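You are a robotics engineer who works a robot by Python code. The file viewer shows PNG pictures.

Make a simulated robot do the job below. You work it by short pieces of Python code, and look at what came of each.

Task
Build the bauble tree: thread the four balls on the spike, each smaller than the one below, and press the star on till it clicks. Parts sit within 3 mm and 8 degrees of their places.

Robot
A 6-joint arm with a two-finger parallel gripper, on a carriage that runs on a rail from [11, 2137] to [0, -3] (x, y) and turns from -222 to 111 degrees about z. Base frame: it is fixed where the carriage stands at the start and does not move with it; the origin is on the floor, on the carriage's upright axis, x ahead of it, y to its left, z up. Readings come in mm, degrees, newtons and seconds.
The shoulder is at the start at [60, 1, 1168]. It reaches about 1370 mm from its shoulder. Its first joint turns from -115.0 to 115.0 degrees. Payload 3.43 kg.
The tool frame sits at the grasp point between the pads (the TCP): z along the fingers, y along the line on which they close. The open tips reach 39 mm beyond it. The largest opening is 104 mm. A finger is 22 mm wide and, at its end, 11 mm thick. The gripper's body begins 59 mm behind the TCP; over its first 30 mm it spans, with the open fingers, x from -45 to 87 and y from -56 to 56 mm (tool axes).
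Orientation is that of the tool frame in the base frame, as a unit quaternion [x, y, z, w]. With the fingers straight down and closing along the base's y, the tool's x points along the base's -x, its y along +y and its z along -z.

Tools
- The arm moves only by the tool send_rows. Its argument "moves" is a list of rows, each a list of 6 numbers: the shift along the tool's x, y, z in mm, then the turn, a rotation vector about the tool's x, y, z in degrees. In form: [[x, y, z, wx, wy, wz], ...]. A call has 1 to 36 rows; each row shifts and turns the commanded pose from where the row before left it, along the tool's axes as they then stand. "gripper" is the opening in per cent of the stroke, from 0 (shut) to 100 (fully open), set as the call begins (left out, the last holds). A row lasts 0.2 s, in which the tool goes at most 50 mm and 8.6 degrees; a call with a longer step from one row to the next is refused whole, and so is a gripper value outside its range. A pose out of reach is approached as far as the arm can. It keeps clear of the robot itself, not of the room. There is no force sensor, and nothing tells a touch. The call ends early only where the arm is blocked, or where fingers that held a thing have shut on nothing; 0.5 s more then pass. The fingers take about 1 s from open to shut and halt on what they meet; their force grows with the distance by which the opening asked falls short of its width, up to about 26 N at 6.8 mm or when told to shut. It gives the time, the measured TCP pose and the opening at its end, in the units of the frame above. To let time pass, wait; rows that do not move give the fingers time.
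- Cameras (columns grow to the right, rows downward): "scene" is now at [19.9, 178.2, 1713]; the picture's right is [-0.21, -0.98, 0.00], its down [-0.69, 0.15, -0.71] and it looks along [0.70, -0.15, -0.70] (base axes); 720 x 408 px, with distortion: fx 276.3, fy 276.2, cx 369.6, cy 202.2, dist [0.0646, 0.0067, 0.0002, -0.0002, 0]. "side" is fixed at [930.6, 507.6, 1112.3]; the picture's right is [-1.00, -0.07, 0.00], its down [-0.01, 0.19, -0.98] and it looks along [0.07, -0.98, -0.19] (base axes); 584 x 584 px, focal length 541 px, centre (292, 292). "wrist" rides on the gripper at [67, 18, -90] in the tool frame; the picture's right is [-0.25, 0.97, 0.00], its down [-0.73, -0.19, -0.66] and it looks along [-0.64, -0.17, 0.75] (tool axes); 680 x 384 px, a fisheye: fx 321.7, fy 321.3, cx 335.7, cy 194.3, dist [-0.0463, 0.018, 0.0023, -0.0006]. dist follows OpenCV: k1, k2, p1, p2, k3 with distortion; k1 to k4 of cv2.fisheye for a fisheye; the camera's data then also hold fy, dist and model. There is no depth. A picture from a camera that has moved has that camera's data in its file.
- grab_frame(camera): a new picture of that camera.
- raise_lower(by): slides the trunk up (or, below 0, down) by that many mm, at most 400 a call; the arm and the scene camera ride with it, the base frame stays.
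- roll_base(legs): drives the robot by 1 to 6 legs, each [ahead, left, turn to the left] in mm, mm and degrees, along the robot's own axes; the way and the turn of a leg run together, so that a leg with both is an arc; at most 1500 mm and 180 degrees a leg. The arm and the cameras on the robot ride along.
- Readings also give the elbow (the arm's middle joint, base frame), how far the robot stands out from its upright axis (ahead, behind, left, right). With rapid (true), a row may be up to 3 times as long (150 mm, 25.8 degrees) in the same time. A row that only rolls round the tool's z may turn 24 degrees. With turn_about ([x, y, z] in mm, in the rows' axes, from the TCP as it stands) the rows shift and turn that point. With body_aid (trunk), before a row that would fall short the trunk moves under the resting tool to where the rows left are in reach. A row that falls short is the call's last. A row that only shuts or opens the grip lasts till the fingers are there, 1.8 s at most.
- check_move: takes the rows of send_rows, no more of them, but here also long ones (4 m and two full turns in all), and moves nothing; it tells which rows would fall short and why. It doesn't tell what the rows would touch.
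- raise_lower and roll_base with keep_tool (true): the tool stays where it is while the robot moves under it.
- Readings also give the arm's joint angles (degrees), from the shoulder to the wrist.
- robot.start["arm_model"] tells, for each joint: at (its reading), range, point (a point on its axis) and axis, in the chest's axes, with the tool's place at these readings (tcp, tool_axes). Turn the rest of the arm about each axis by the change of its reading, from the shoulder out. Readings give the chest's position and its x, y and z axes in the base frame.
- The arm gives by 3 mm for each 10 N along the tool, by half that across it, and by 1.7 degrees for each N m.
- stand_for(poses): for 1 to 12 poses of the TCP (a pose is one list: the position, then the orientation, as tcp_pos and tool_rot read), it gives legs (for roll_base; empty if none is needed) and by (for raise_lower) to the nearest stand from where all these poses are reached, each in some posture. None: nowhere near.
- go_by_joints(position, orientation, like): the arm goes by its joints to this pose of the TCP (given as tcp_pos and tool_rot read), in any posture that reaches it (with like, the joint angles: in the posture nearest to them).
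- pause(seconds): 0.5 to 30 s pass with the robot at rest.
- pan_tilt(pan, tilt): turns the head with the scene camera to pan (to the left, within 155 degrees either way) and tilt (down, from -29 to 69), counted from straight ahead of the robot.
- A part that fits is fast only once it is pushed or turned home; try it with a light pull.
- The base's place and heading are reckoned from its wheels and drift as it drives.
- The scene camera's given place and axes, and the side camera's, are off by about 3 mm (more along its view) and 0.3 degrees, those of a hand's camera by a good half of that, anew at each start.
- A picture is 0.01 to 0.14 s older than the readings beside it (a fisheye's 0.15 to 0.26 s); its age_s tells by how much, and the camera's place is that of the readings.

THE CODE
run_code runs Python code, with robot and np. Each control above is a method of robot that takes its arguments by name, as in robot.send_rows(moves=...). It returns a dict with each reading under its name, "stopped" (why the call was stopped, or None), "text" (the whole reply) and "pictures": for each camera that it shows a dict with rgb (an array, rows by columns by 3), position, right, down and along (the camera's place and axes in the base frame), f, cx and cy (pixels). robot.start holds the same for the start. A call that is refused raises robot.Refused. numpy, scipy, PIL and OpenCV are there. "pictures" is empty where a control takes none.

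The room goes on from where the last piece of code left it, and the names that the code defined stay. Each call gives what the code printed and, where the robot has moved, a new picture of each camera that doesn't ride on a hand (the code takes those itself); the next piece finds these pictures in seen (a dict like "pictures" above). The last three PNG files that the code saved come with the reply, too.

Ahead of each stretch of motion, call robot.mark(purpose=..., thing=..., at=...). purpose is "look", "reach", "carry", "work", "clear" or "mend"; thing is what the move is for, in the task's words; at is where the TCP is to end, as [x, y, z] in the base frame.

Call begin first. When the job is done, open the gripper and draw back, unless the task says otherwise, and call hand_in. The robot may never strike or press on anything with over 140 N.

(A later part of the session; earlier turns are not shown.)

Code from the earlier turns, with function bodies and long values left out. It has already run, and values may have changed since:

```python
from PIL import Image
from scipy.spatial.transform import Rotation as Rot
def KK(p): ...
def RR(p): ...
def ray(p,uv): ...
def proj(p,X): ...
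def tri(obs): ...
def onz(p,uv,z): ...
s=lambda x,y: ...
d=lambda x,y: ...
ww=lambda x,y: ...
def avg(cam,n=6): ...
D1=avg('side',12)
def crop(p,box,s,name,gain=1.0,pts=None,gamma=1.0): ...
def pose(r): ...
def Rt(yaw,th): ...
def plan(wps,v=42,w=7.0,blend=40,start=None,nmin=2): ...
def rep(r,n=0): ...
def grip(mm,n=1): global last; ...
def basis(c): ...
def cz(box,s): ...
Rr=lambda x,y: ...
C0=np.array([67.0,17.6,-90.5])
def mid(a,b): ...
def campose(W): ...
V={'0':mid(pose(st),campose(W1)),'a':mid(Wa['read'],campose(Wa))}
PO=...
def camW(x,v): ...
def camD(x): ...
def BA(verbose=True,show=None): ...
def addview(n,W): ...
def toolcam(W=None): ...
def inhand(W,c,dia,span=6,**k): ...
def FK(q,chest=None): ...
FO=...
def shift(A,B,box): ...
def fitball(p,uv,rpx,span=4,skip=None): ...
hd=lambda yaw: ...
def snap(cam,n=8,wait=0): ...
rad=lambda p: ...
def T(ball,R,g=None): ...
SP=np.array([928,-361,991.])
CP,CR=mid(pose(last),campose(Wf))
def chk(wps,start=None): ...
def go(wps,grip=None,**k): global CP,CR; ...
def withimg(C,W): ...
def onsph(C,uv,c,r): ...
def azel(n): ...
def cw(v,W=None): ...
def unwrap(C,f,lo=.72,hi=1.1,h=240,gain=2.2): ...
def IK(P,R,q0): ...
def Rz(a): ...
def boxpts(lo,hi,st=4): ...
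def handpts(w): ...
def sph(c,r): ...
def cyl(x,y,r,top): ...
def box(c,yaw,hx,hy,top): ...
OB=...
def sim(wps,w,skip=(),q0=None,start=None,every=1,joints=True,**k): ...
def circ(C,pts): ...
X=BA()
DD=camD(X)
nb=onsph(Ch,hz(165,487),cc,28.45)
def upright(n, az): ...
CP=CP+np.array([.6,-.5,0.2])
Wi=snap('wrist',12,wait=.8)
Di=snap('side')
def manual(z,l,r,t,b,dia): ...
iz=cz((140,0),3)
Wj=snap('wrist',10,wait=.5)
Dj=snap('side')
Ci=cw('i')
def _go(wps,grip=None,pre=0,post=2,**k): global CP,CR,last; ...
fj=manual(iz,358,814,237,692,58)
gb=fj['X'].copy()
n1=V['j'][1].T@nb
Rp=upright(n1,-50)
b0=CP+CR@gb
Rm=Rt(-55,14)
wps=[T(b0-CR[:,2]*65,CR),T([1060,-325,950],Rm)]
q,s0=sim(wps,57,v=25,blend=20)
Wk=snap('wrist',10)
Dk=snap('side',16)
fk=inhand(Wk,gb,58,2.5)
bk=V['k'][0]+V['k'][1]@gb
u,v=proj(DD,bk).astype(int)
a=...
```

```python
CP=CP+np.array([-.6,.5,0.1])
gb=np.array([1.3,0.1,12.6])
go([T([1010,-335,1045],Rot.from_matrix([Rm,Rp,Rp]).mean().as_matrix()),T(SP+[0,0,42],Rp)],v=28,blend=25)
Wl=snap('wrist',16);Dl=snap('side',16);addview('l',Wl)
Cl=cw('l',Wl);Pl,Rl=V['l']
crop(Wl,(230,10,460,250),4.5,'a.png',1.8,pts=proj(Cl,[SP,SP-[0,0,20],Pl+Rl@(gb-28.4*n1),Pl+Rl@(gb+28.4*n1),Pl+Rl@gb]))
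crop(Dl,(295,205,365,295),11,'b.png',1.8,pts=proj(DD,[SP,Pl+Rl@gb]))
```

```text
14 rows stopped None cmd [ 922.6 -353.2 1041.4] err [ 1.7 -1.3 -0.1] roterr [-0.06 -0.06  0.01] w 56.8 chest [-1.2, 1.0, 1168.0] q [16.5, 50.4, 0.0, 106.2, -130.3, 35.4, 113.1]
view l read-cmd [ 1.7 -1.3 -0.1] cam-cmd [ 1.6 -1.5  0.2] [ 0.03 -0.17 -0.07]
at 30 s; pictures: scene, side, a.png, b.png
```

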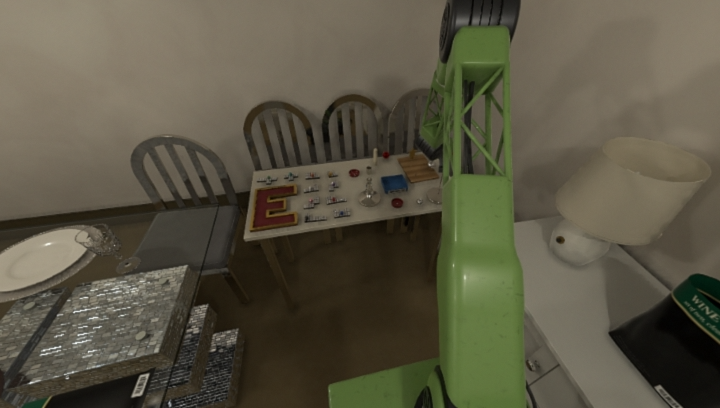

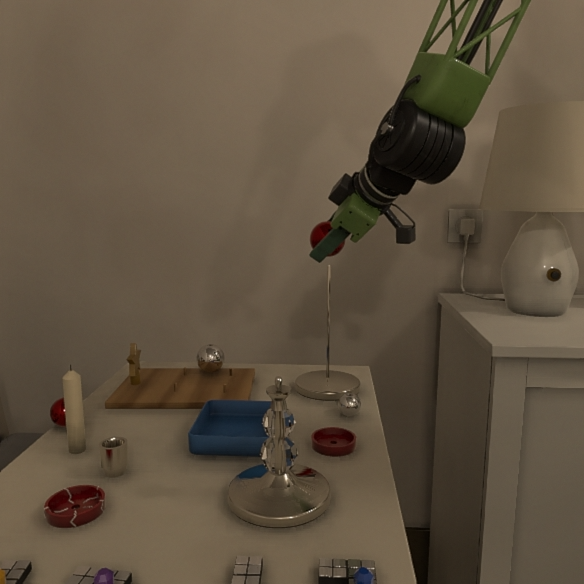

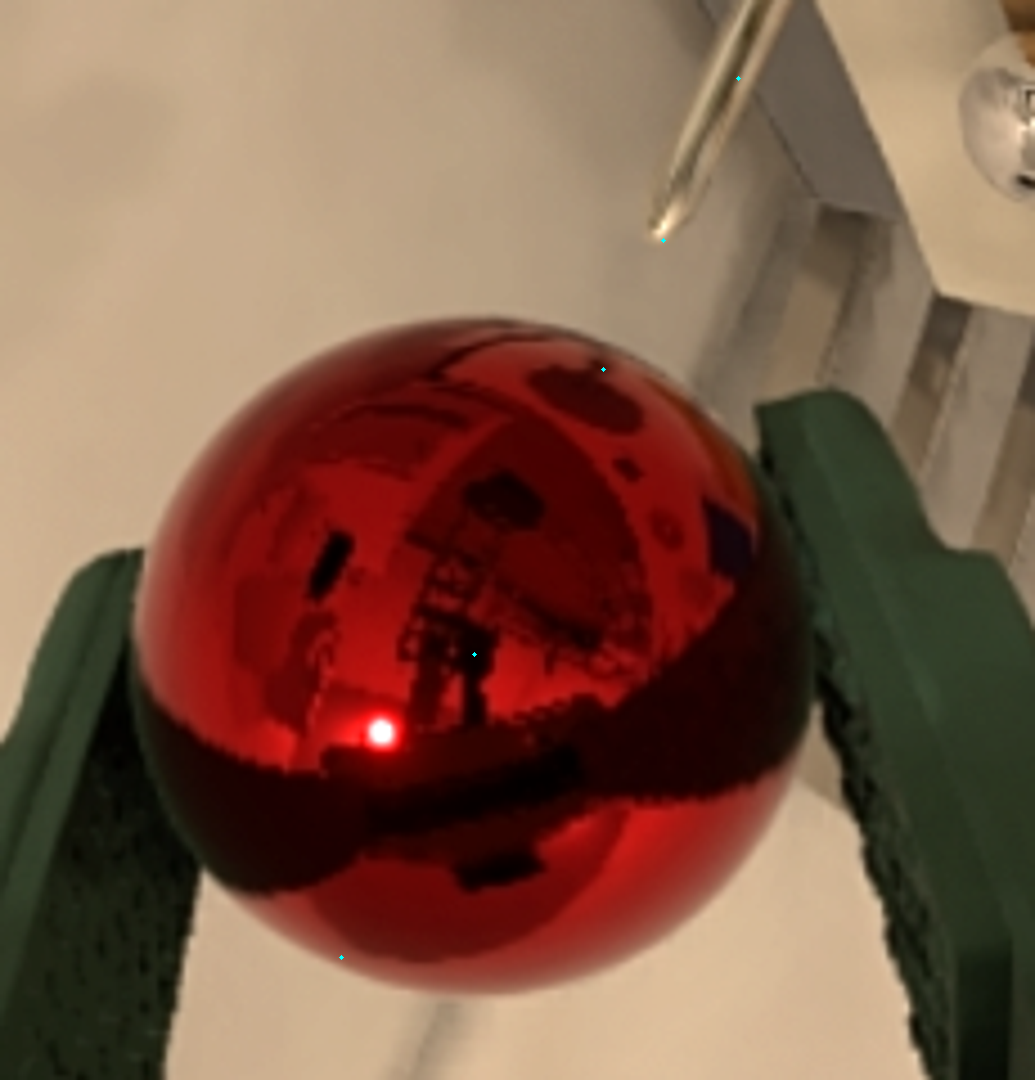

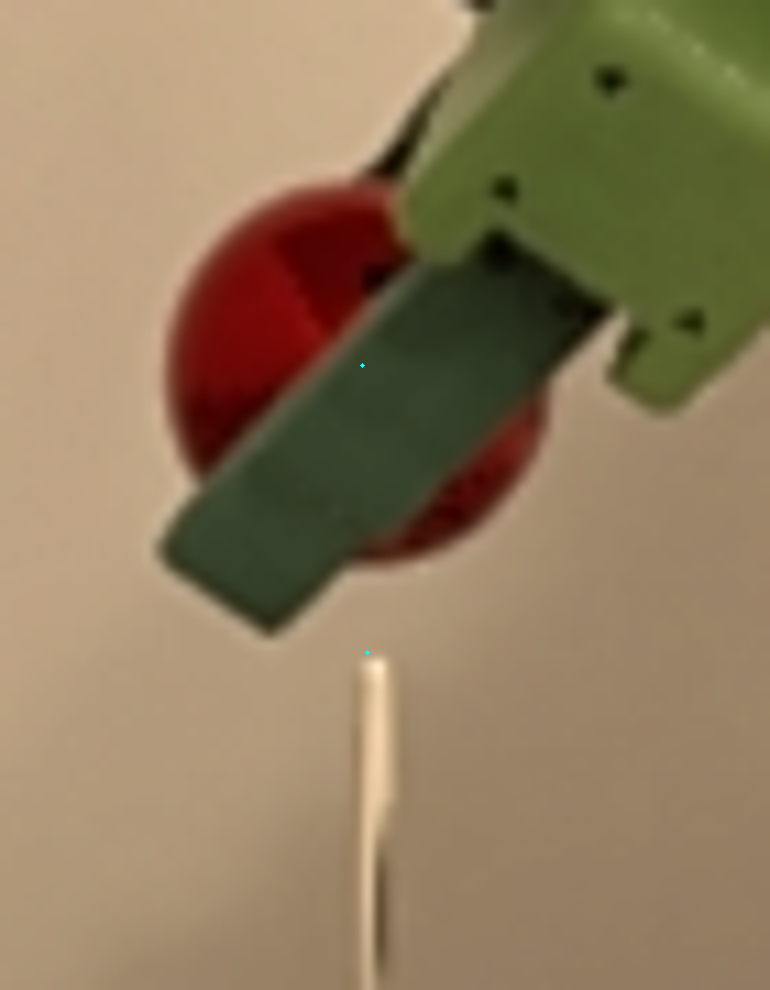

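```python
lz=cz((230,10),4.5);dl=cz((295,205),11)
fl=manual(lz,131,817,316,997,58)
fl2=inhand(Wl,fl['X'],58,1.5)
Dc=withimg(DD,Dl)
gl=circ(DD,[dl(163,372),dl(220,232),dl(345,177),dl(385,566),dl(500,508),dl(552,410),dl(190,472)]);print(gl['uv'],np.sin(gl['al'])*2*872)
ballw,e=tri([(Cl,fl['uv']),(DD,gl['uv'])]);print('ball',ballw,e,Pl+Rl@fl['X'])
print('tip',tri([(Cl,lz(657,240)),(DD,dl(375,657))]))
u1,a1,b1=unwrap(Cl,fl,.9,1.06,300,2)
Image.fromarray(np.roll(u1,360,1)).save('a.png')
crop(Wl,(350,0,430,100),10,'b.png',1.8,pts=proj(Cl,[SP-[0,0,k] for k in (0,10,20,30)]))
a=np.hstack([crop(D,(318,255,342,305),20,None,2,pts=proj(DD,[SP-[0,0,k] for k in (0,20,40,60)])) for D in (D1,Dk,Dl)]);Image.fromarray(a).save('c.png')
```

```text
manual [ 1.69  0.18 11.88]
ball in tool [ 1.1   0.27 12.82] n [ 0.6 -0.2 -0.7] uv [335.45 154.92] sin 0.23257
[327.10783473 238.33474201] 56.983284445579315
ball [ 929.7 -362.2 1032.5] [array([ 0.6, -1.2]), array([-0. , -0.3])] [ 928.45577287 -361.47110353 1033.21334359]
tip (array([ 927.1, -361.1,  990.9]), [array([ 0.4, -1.4]), array([-0.2, -0.4])])
at 30 s; pictures: a.png, b.png, c.png
```

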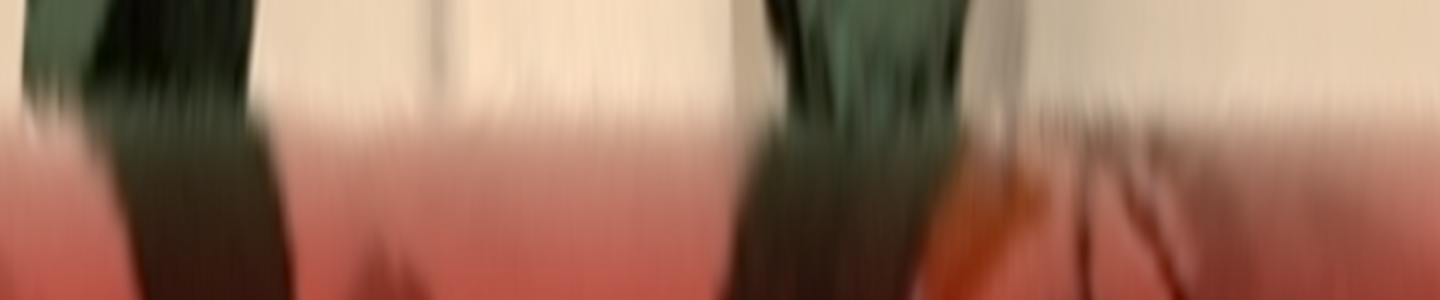

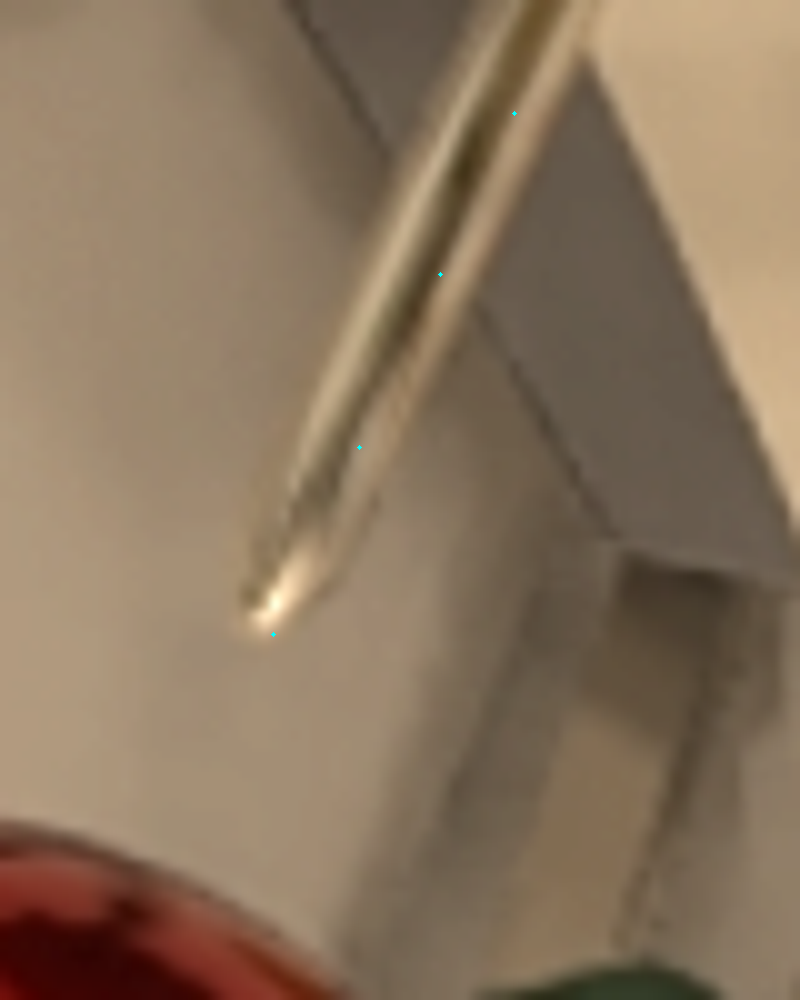

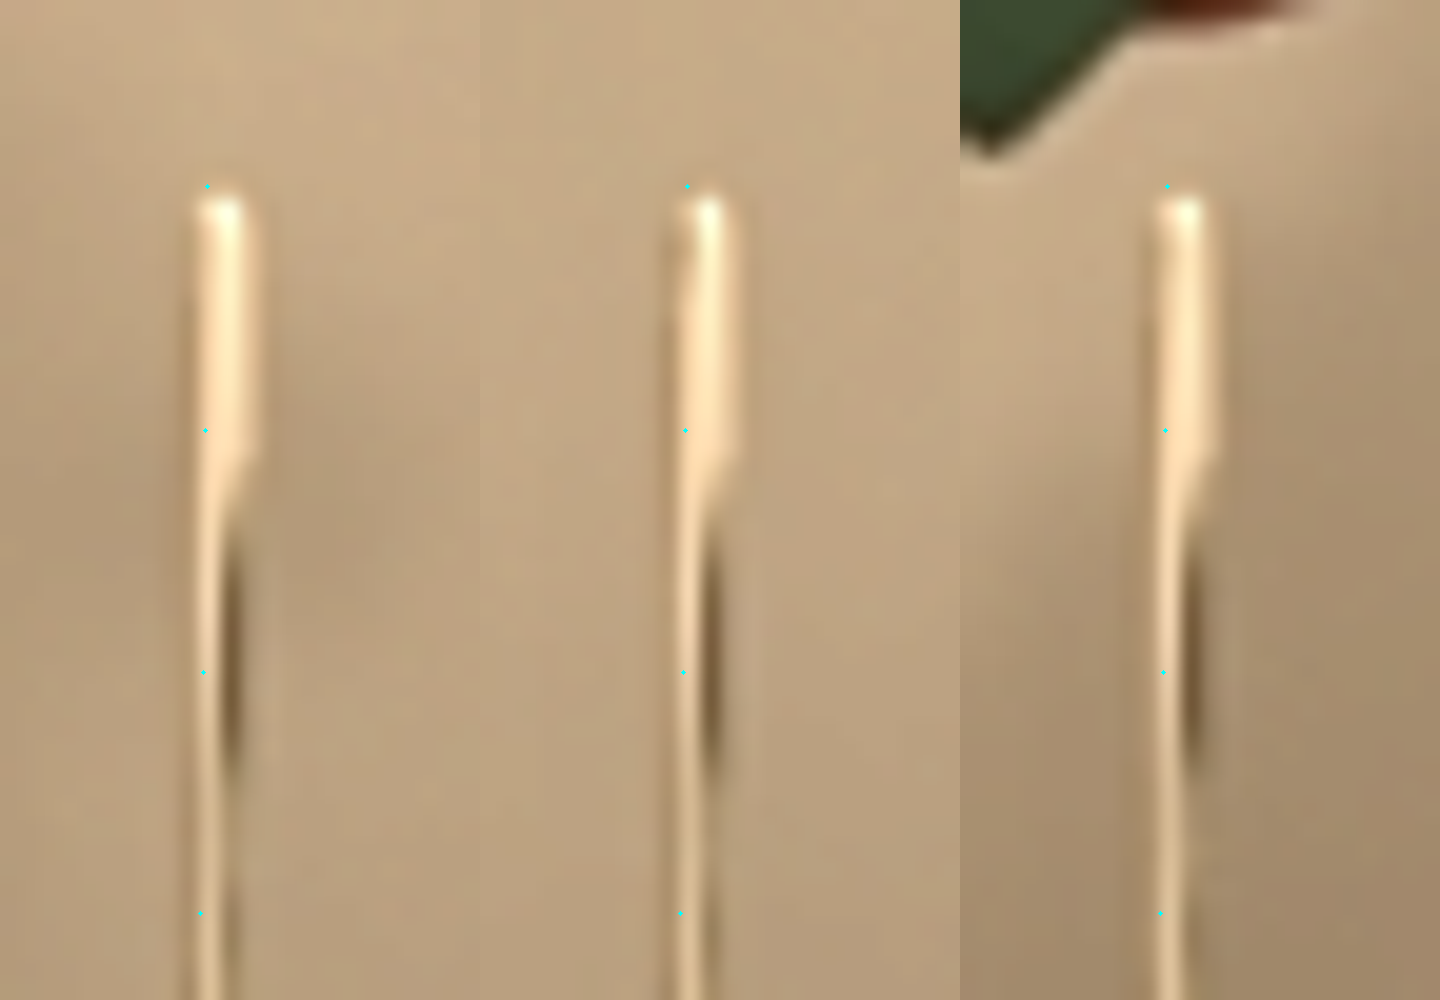

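```python
SP=np.array([927.1,-361.1,990.9])
robot.mark(purpose='carry',thing='largest ball',at=list(T([927,-361,840],Rp)[0]))
go([(CP+[-2.2,.9,-15.5],CR)],v=10)
def look1(n,dia=58,box=(295,205,365,305)):
    W=snap('wrist',10);D=snap('side',10);addview(n,W);C=cw(n,W);P,R=V[n]
    f=inhand(W,gb,dia,1.5);print('ball world (kin)',(P+R@gb).round(1))
    crop(W,(200,0,480,290),3.5,'a.png',1.8,pts=proj(C,[SP-[0,0,k] for k in range(0,190,10)]+[P+R@gb]))
    crop(D,box,min(10,1000//(box[3]-box[1])),'b.png',1.8,pts=proj(DD,[SP-[0,0,k] for k in range(0,190,20)]+[P+R@gb]))
    return W,D
Wm,Dm=look1('m')
print(shift(Dl,Dm,(320,290,336,330)))
```

```text
6 rows stopped None cmd [ 920.4 -352.3 1025.9] err [ 0.9 -0.7 -0.1] roterr [-0.06 -0.06  0.01] w 56.8 chest [-1.0, 1.0, 1168.0] q [16.4, 51.4, 0.0, 106.8, -131.8, 36.5, 115.0]
view m read-cmd [ 0.9 -0.7 -0.1] cam-cmd [ 0.2 -1.1 -1.2] [ 0.06 -0.11  0.  ]
ball in tool [ 1.28 -0.26 12.55] n [-0.9  0.3  0. ] uv [333.99 155.21] sin 0.23303
ball world (kin) [ 926.2 -360.7 1017.1]
(0.96, array([0.02, 0.08]))
at 31 s; pictures: scene, side, a.png, b.png
```

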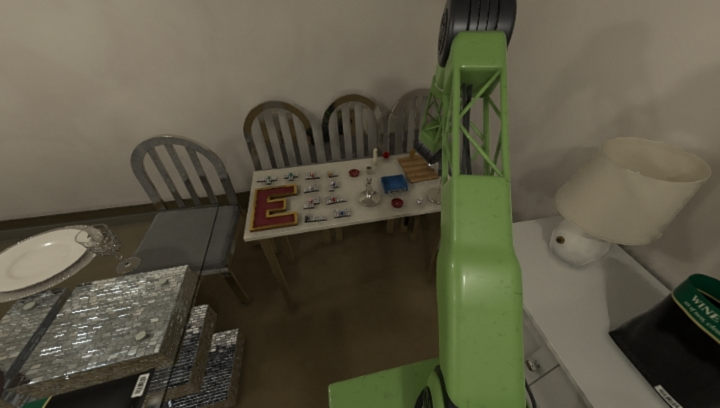

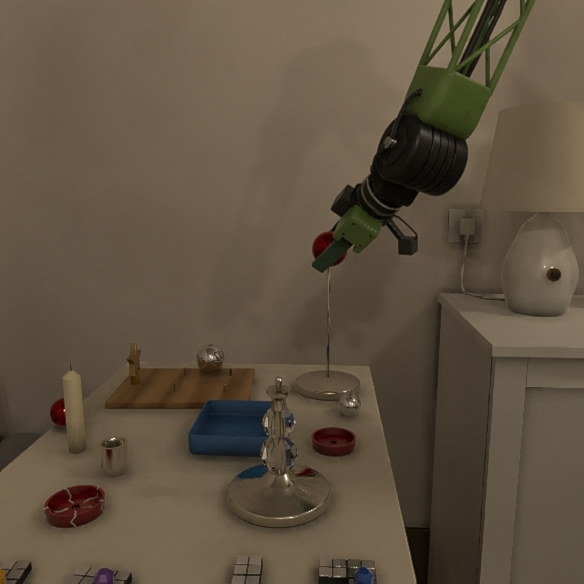

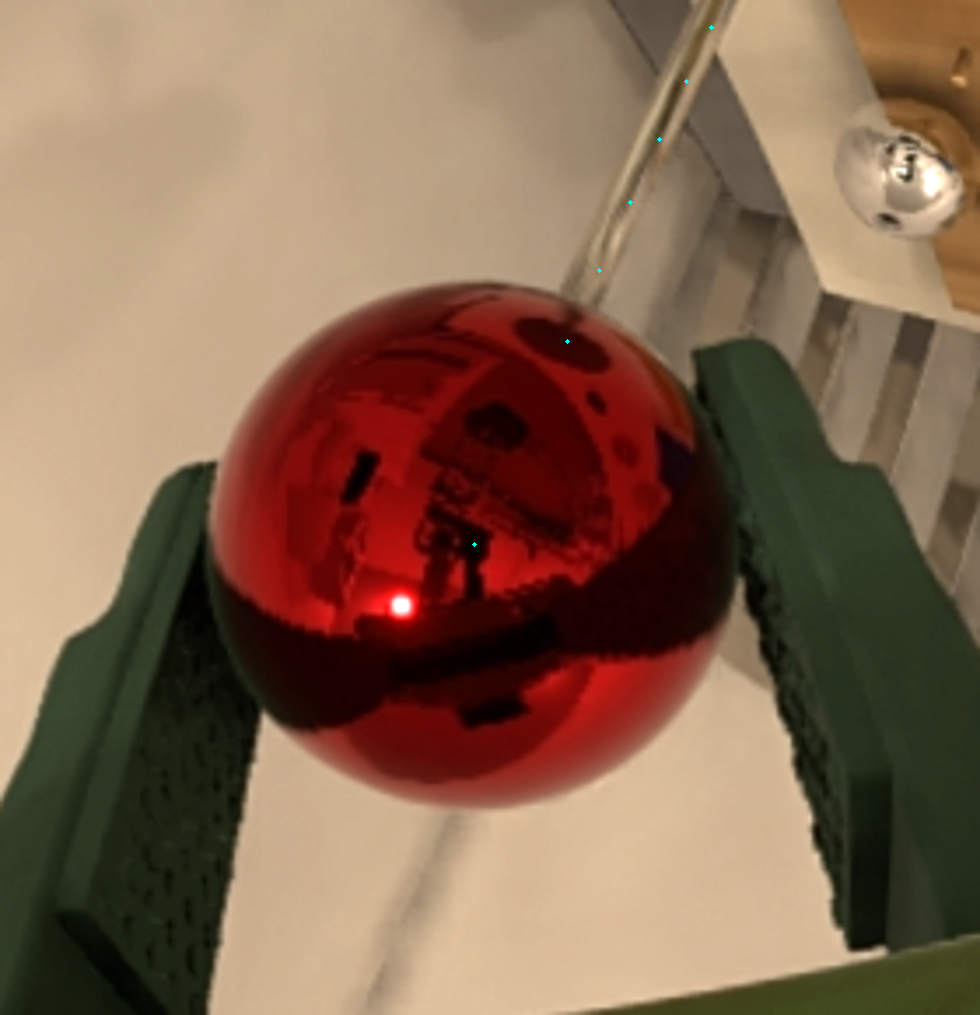

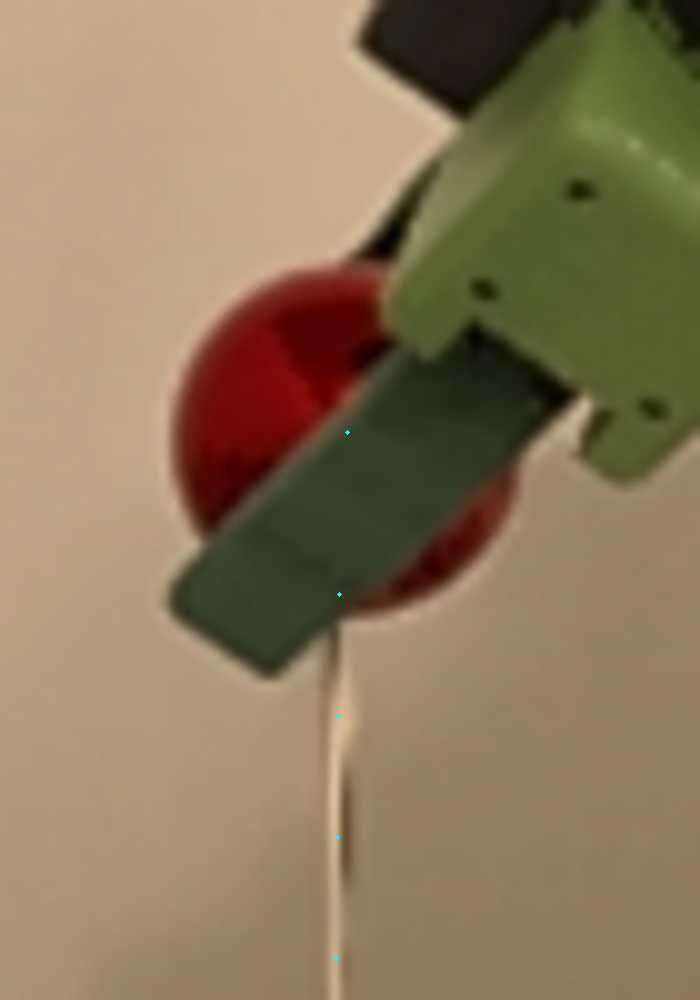

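```python
go([(CP+[0,0,-7],CR)],v=7,post=0)
D=snap('side',4);s_=shift(Dl,D,(320,290,336,330));print(s_)
e=pose(last)[0]-CP
if e[2]<1.2 and abs(s_[1][0])<.4:
    go([(CP+[0,0,-25],CR)],v=9)
Wn,Dn=look1('n')
print(shift(Dl,Dn,(320,300,336,340)),shift(Dl,Dn,(290,368,335,402)))
```

```text
Traceback (most recent call last):
  File "code38", line 2, in <module>
    go([(CP+[0,0,-7],CR)],v=7,post=0)
    ~~^^^^^^^^^^^^^^^^^^^^^^^^^^^^^^^
  File "code20", line 10, in go
    rows,_=plan(wps,**{a:b for a,b in k.items() if a!='pre'}); t=robot.check_move(moves=rows)['text']
           ~~~~^^^^^^^^^^^^^^^^^^^^^^^^^^^^^^^^^^^^^^^^^^^^^^
TypeError: plan() got an unexpected keyword argument 'post'
at 31 s; pictures: none, as the robot has not moved
```

```python
def go(wps,grip=None,**k):
    global CP,CR
    rows,_=plan(wps,**{a:b for a,b in k.items() if a not in('pre','post')}); t=robot.check_move(moves=rows)['text']
    assert t.startswith('every row is in reach'),t
    r=_go(wps,grip,**k)
    if r['stopped']:
        CP,CR=pose(r); raise RuntimeError(r['stopped'])
    return r
go([(CP+[0,0,-7],CR)],v=7,post=0)
D=snap('side',4);s_=shift(Dl,D,(320,290,336,330));print(s_)
e=pose(last)[0]-CP
if e[2]<1.2 and abs(s_[1][0])<.4:
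    go([(CP+[0,0,-25],CR)],v=9)
Wn,Dn=look1('n')
print(shift(Dl,Dn,(320,300,336,340)),shift(Dl,Dn,(290,368,335,402)))
```

```text
3 rows stopped None cmd [ 920.4 -352.3 1018.9] err [ 1.5 -1.4 -0.1] roterr [-0.06 -0.06  0.01] w 56.8 chest [-1.1, 1.0, 1168.0] q [16.5, 51.9, 0.0, 106.7, -132.3, 36.7, 115.6]
(0.923, array([-0.04,  0.23]))
8 rows stopped None cmd [ 920.4 -352.3  993.9] err [ 0.5 -1.4 -1.8] roterr [-0.06 -0.06  0.01] w 56.8 chest [-1.0, 1.1, 1168.0] q [16.5, 53.8, 0.0, 106.5, -134.0, 37.9, 117.7]
view n read-cmd [ 0.5 -1.4 -1.8] cam-cmd [ 0.5 -2.2 -2.2] [-0.05 -0.16 -0.06]
ball in tool [ 1.38 -0.19 12.45] n [-0.8  0.2  0.1] uv [334.11 155.13] sin 0.23331
ball world (kin) [ 926.2 -361.3  984.2]
(0.769, array([0.05, 0.57])) (0.997, array([-0.04,  0.01]))
at 34 s; pictures: scene, side, a.png, b.png
```

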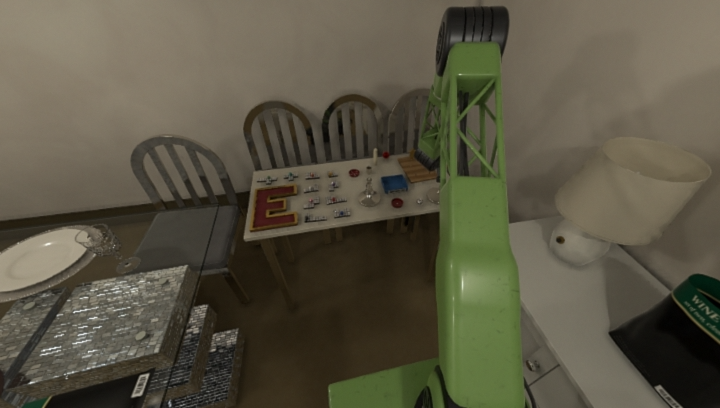

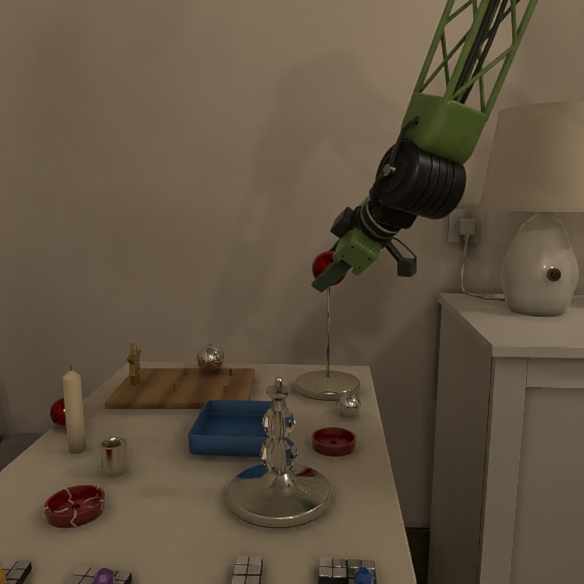

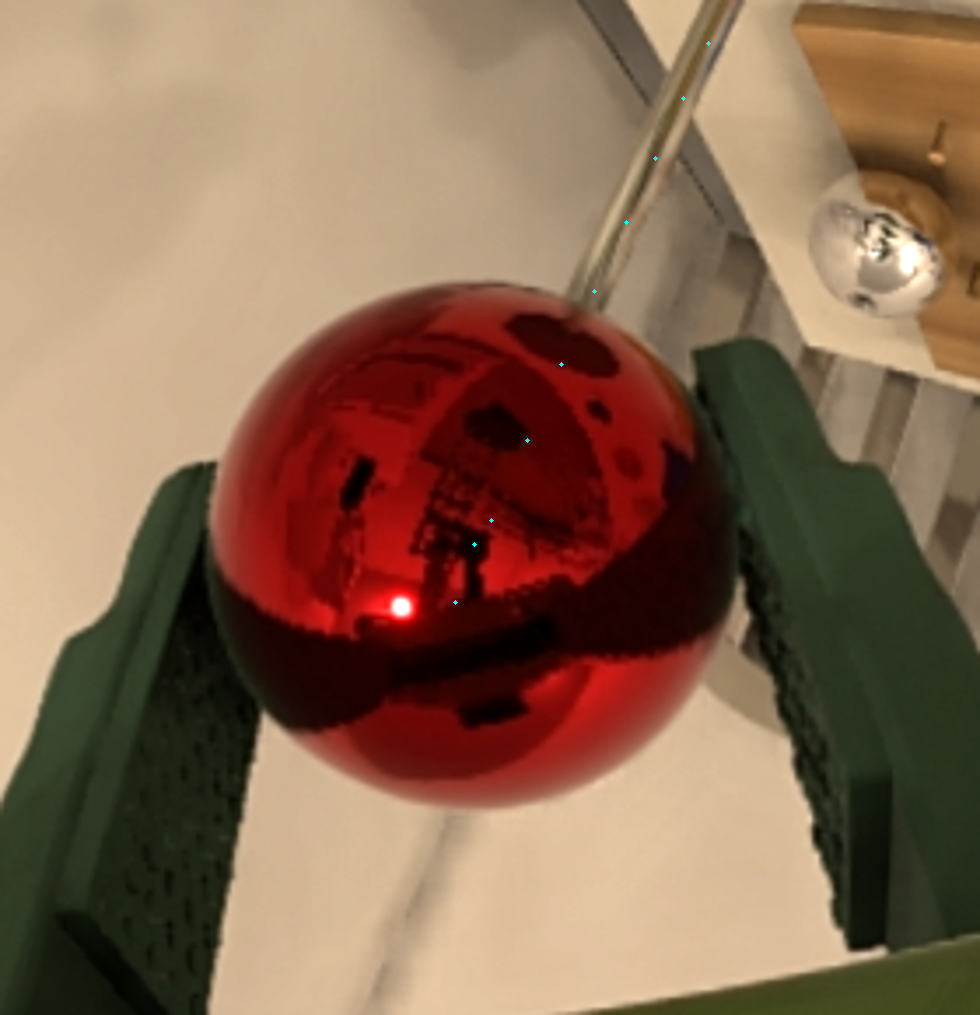

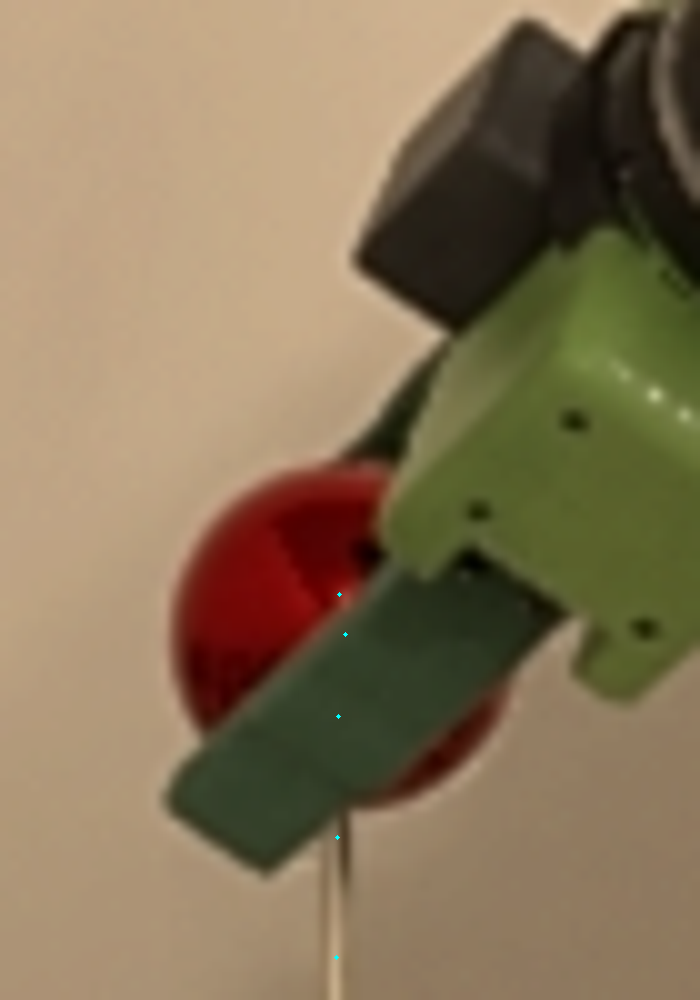

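```python
OB.update(spike=cyl(927.1,-361.1,2.5,991),disc=cyl(927.1,-361.1,56,799))
H=handpts(66);low=min((h@CR.T)[:,2].min() for k,h in H.items() if k[0]=='f');print(low)
tgt=np.r_[CP[:2]+[.5,.4],799+4.5-low];print(tgt+CR@gb)
sim([(tgt,CR)],66,v=22)
go([(tgt,CR)],v=22)
Wo,Do=look1('o',box=(280,250,430,425))
print(shift(Dl,Do,(320,258,338,300)))
```

```text
-50.79442886415886
[ 926.3        -359.7         845.93090172]
9 rows; near: [((4.5, 'f+', 8), 'disc'), ((11.4, 'f-', 7), 'spike'), ((24.0, 'f+', 8), 'table')]
 qmin [  16.   54.  104. -140.   38.  118.    0.] qmax [  16.   64.  106. -134.   43.  126.    0.] end [  16.   64.  104. -140.   43.  126.    0.] maxstep [0. 2. 1. 1. 1. 1. 0.]
11 rows stopped None cmd [ 920.9 -351.9  854.3] err [ 0.5 -1.1 -1.3] roterr [-0.06 -0.06  0.01] w 56.4 chest [-0.9, 1.0, 1168.0] q [16.5, 64.6, 0.0, 103.5, -140.2, 43.7, 125.9]
view o read-cmd [ 0.5 -1.1 -1.3] cam-cmd [ 0.2 -1.4 -1.4] [-0.14 -0.26 -0.05]
ball in tool [ 1.07  0.22 12.64] n [ 0.5  0.4 -0.1] uv [335.34 155.26] sin 0.23282
ball world (kin) [ 926.6 -360.5  845. ]
(0.192, array([-0.8 ,  0.61]))
at 36 s; pictures: scene, side, a.png, b.png
```

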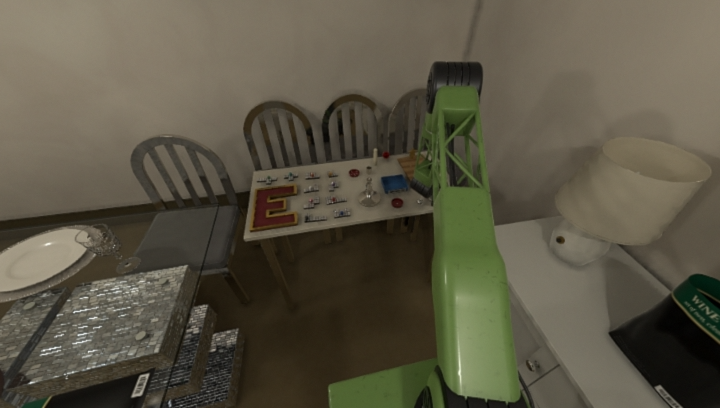

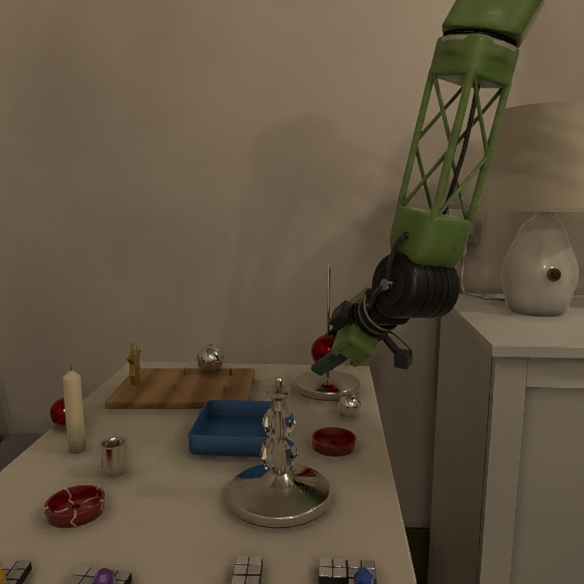

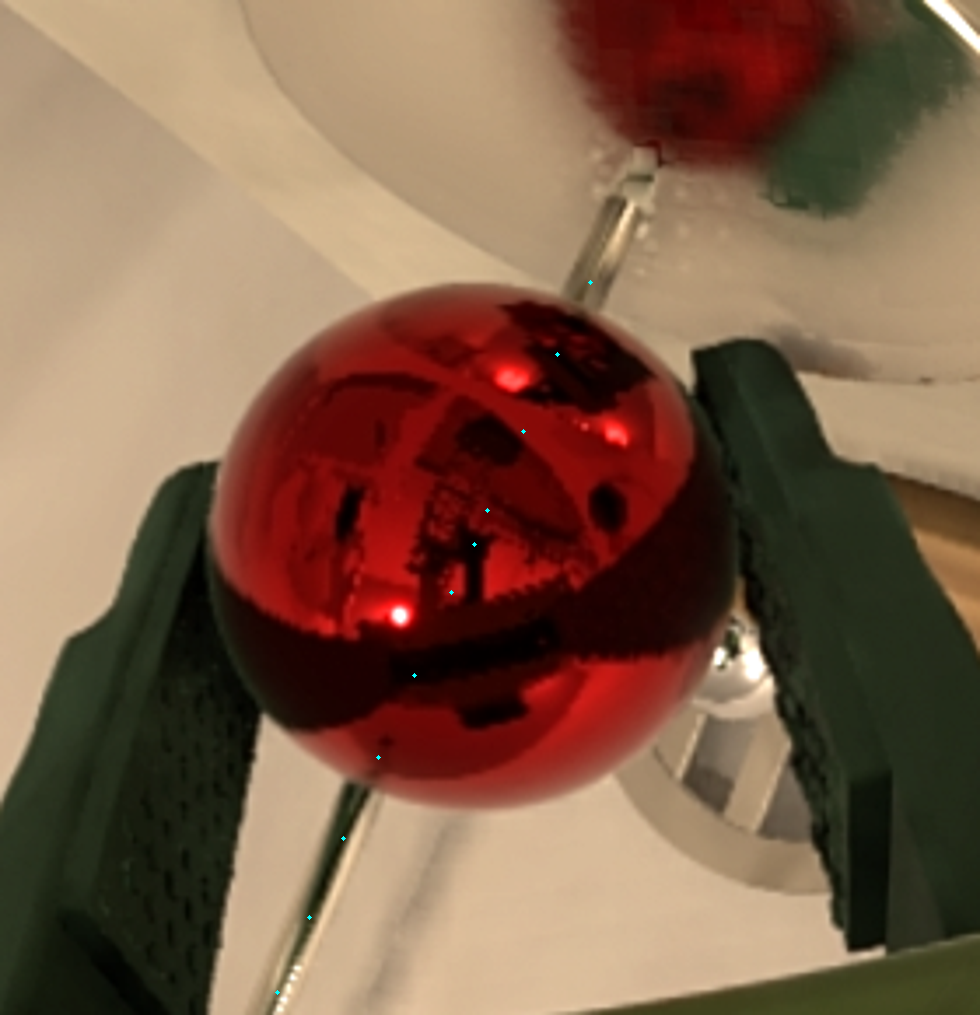

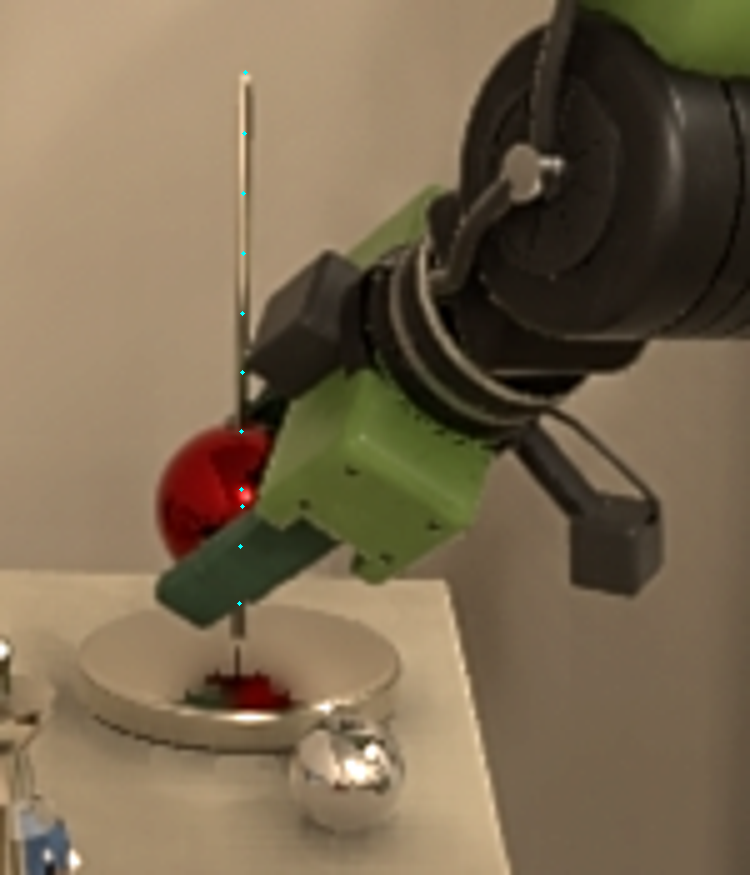

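```python
jz=cz((140,0),3)
f2j=circ(cw('j'),[jz(11,262),jz(377,235),jz(200,65),jz(180,438),jz(60,128),jz(335,118)])
PO['b2']+=[('j',f2j['uv'])];PO['h2']+=[('j',jz(103,290))];PO['pegA']+=[('j',jz(512,97)),('k',jz(601,232))];PO['pegD']+=[('j',jz(603,768)),('k',jz(962,121))];PO['pegB']+=[('j',jz(218,526))]
PO['tip']=[('l',lz(657,240)),('d',dl(375,657))];PO['sb']+=[('o',cz((200,0),3.5)(627,203))]
for k in ('b','m','n'):V.pop(k)
FO=[o for o in FO if o[0]!='b']
PO['pegA']=PO['pegA'][:-1]
X=BA(show=['b2','h2','tip','sb','b3','b4','pegA','pegB']);DD=camD(X)
B2=X['p']['b2'];print(2*np.sin(f2j['al'])*np.linalg.norm(B2-cw('j')['position']))
OB['b1']=sph((927,-361,827.2),29)
R2=Rt(-85,40);g2=np.array([0.5,0,14.])
wps=[(CP-CR[:,2]*85+[0,0,5],CR),T([1040,-320,905],Rt(-70,42),g2),T(B2,R2,g2+[8,0,55])]
q,s0=sim(wps,64,v=35,blend=25)
q,s0=sim([T(B2,R2,g2)],62,q0=q,start=s0,v=12)
Rp=Rt(-45,40)
q,s0=sim([T(B2+[0,0,70],R2,g2),T([1060,-385,1040],Rt(-65,40),g2),T(SP+[0,0,42],Rp,g2),T([927,-361,879.6],Rp,g2)],50,q0=q,start=s0,skip=['b2'],blend=5)
```

```text
d [-1.39  0.4  -0.14  0.02 -0.11 -0.13]
w [ 1.41 -0.02 -0.27 -0.08  0.01 -0.1 ]
f [ 10.6   38.65 -31.13   1.14]
s [  14.95   55.46  -79.48 -104.02]
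z [-4.79]
0 [ 0.04 -0.18  0.09 -0.04  0.04 -0.02]
a [ 0.4   0.61 -0.16  0.11  0.02  0.04]
c [-0.06 -0.74 -0.38 -0.06  0.07 -0.06]
f [ 0.13  0.33 -0.05  0.04 -0.01  0.08]
g [ 0.24 -0.38  0.36 -0.02 -0.07  0.03]
h [-0.4  -0.38  0.7   0.03 -0.13 -0.25]
j [-0.06  0.86  0.11 -0.01  0.06  0.1 ]
k [-0.04 -0.02 -0.02 -0.    0.01 -0.  ]
l [-0.12  0.06 -0.29  0.01  0.01 -0.  ]
o [-0.09 -0.01 -0.15  0.    0.01 -0.  ]
fing 3.8 scr 1.1 []
b2 [1136.5 -405.   813.8] sd [0.5 0.6 0.9] [-2.3  0.6  0.2  2.7 -0.   0.7]
h2 [1136.8 -405.4  838. ] sd [0.4 0.5 0.6] [-1.   0.  -0.7  1.1  2.2 -2.8  1.8  0.9  0.6  0.2 -1.   0.3]
tip [ 926.9 -360.8  991.5] sd [0.6 0.8 0.6] [ 0.1 -0.4 -0.4 -0.9]
sb [ 927.  -361.   799.3] sd [0.6 0.7 0.6] [ 0.2  2.2  0.3  0.1  0.  -0.2]
b3 [1299.4 -194.1  800. ] sd [1.1 0.7 0.8] [-1.3 -0.5  0.1  0.1 -1.2  0.8  0.2 -0.5]
b4 [ 893.8 -257.6  794.7] sd [0.6 0.9 0.9] [ 0.1 -2.2 -0.6 -0.6]
pegA [1095.6 -383.1  804.1] sd [0.3 0.4 0.8] [ 0.9 -1.9  0.6 -1.9 -0.3  1.3  0.  -0.7  0.4  0.1]
pegB [1175.7 -380.4  805.3] sd [0.5 0.5 0.7] [ 0.7  0.2 -0.5 -0.7  0.3 -0.7]
51.52121499302966
17 rows; near: [((-6.6, 'f+', 0), 'b1'), ((1.5, 'f-', 6), 'spike'), ((12.7, 'f+', 0), 'disc'), ((23.5, 'f+', 16), 'b2'), ((32.2, 'f+', 0), 'table')]
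 qmin [  11.   59.   47. -140.   36.  103.    0.] qmax [ 16.  78. 111. -50.  53. 131.   0.] end [ 12.  78.  47. -50.  53. 103.   0.] maxstep [1. 4. 9. 8. 5. 6. 0.]
7 rows; near: [((2.5, 'f-', 6), 'board'), ((5.2, 'f+', 6), 'b2'), ((7.1, 'f+', 6), 'pB'), ((12.4, 'f-', 6), 'pA'), ((14.3, 'f-', 6), 'table')]
 qmin [ 12.  78.  42. -50.  53. 102.   0.] qmax [ 14.  83.  47. -50.  53. 103.   0.] end [ 14.  83.  42. -50.  53. 102.   0.] maxstep [0. 1. 1. 0. 0. 0. 0.]
16 rows; near: [((11.6, 'body', 14), 'spike'), ((13.3, 'f+', 15), 'b1'), ((16.0, 'f+', 0), 'pB'), ((17.2, 'f+', 0), 'board'), ((20.9, 'f-', 0), 'pA'), ((29.0, 'f+', 0), 'table')]
 qmin [  14.   49.   43. -137.   19.   99.    0.] qmax [ 19.  82. 103. -49.  53. 161.   0.] end [  19.   60.  102. -137.   25.  161.    0.] maxstep [ 1.  5.  9. 19.  6. 15.  0.]
at 36 s; pictures: none, as the robot has not moved
```

```python
SP=np.array([926.9,-360.9,991.3]);B2=np.array([1136.6,-405.2,813.9]);OB['b2']=sph(B2,25.5)
wps=[(CP-CR[:,2]*115,CR),T([1030,-300,915],Rt(-70,42),g2),T(B2,R2,g2+[8,0,55])]
q,s0=sim(wps,65,v=35,blend=25)
robot.mark(purpose='clear',thing='largest ball',at=list(wps[0][0]))
grip(65,1)
robot.mark(purpose='reach',thing='second ball',at=list(T(B2,R2,g2)[0]))
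go(wps,v=35,blend=25)
Wp=snap('wrist',10);Dp=snap('side');addview('p',Wp)
fp=inhand(Wp,g2+[8,0,55],51,4)
crop(Wp,(200,0,480,220),4,'a.png',1.7,pts=fp['pts'])
crop(Dp,(280,250,380,425),6,'b.png',1.7,pts=proj(DD,[SP,(927,-361,827.5)]))
```

```text
19 rows; near: [((-5.9, 'f+', 0), 'b1'), ((11.0, 'f-', 0), 'spike'), ((11.6, 'f+', 0), 'disc'), ((23.9, 'f-', 18), 'b2'), ((31.1, 'f+', 0), 'table')]
 qmin [  10.   57.   47. -140.   36.  103.    0.] qmax [ 16.  78. 114. -50.  53. 132.   0.] end [ 12.  78.  47. -50.  53. 103.   0.] maxstep [1. 3. 8. 8. 4. 5. 0.]
0 rows stopped None cmd [ 920.9 -351.9  854.3] err [ 0.4 -0.9 -1.1] roterr [ 0.08 -0.03  0.05] w 65.5 chest [-1.0, 1.1, 1168.0] q [16.5, 64.6, 0.0, 103.6, -140.2, 43.7, 125.9]
21 rows stopped None cmd [1133.3 -367.5  872.2] err [ 1.3  2.4 -1.7] roterr [ 0.1  -0.01  0.18] w 65.2 chest [-0.8, 1.1, 1168.0] q [12.2, 78.1, 0.0, 47.4, -50.0, 53.0, 103.5]
view p read-cmd [ 1.3  2.4 -1.7] cam-cmd [ 1.1  1.7 -1.2] [ 0.06 -0.02  0.11]
ball in tool [ 4.54 -2.02 73.85] n [-1.5  4.1 -2.1] uv [329.73  88.63] sin 0.14353
at 41 s; pictures: scene, side, a.png, b.png
```

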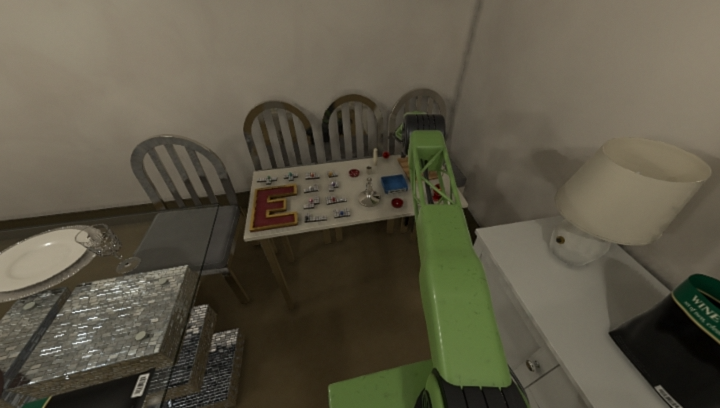

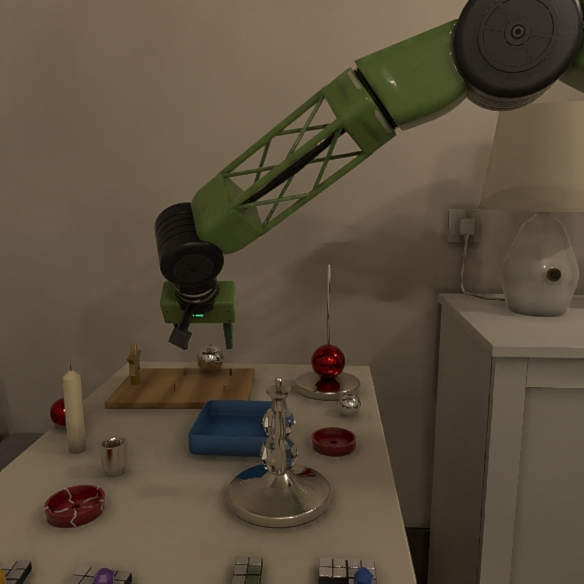

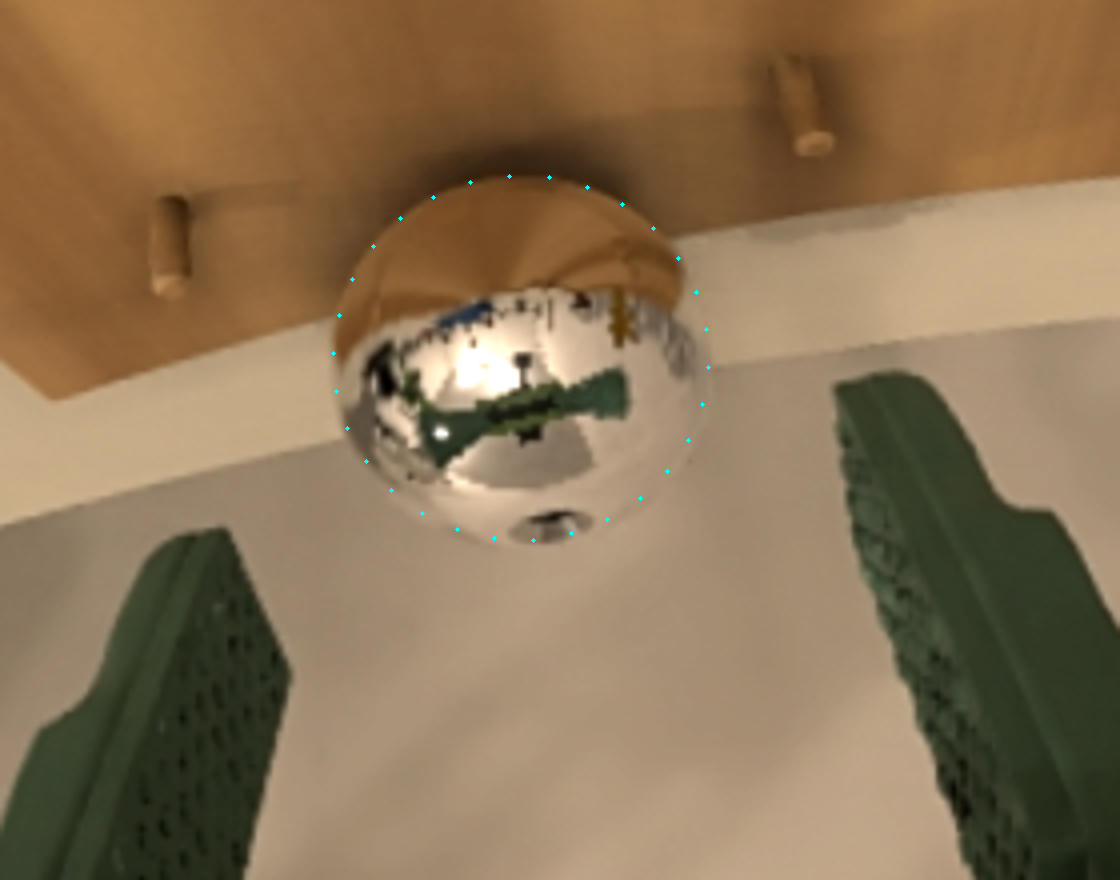

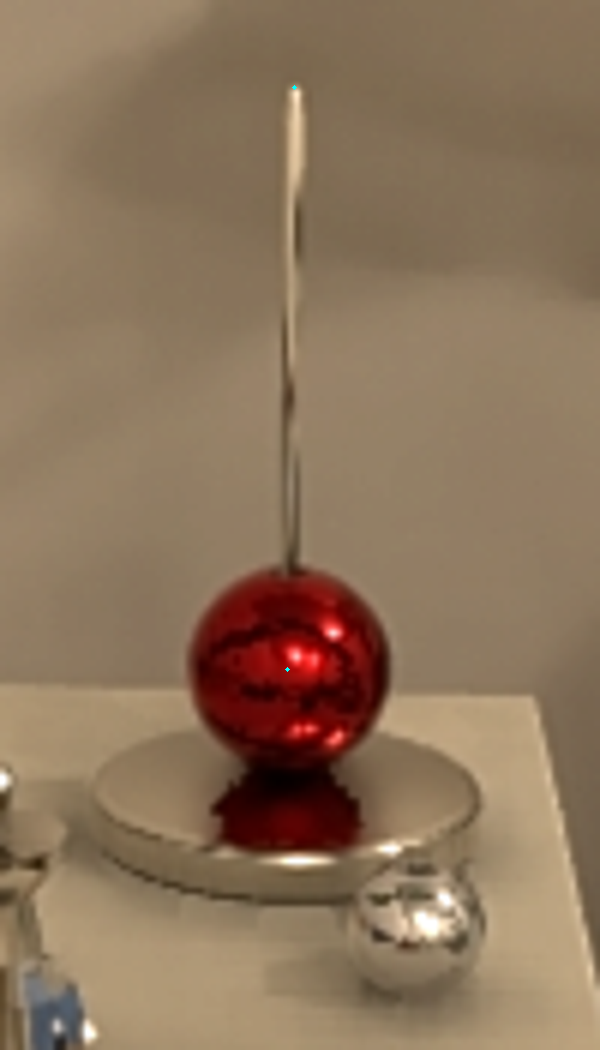

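```python
pz=cz((200,0),4);fp=manual(pz,331,714,175,551,51)
Pp,Rpp=V['p'];print(Pp+Rpp@fp['X'],proj(cw('p'),B2),fp['uv'],[onz(cw('p'),pz(*u),805).round(1) for u in ((171,287),(814,143))])
rel=toolcam()['position']+fp['c']*np.linalg.norm(B2-cw('p')['position']);print(rel)
tgt=CP+CR@(rel-g2);print(tgt-T(B2,R2,g2)[0])
go([(tgt,R2)],grip=60,v=16)
Wq=snap('wrist',10);addview('q',Wq)
fq=inhand(Wq,g2,51,4)
crop(Wq,(200,30,480,260),4,'a.png',1.7,pts=fq['pts'])
```

```text
manual [ 5.41 -1.52 69.5 ]
[1136.20874163 -406.58450513  814.49171397] [330.34909604  87.72629662] [330.10921628  89.98253849] [array([1095.9, -383.2,  805. ]), array([1176.3, -379.8,  805. ])]
[ 5.75181508 -1.41266297 68.62609373]
[-1.24475153 -1.98091469  2.05292804]
8 rows stopped None cmd [1134.6 -398.6  827. ] err [-0.6 -1.2 -1. ] roterr [ 0.1  -0.01  0.18] w 60.2 chest [-0.9, 1.1, 1168.0] q [13.9, 82.3, 0.0, 42.5, -49.9, 52.4, 101.6]
view q read-cmd [-0.6 -1.2 -1. ] cam-cmd [-0.1 -0.2 -1. ] [ 0.04 -0.1   0.02]
ball in tool [ 1.17 -0.19 13.44] n [-0.9 -0.5  0.4] uv [334.27 153.47] sin 0.20354
at 43 s; pictures: scene, side, a.png
```

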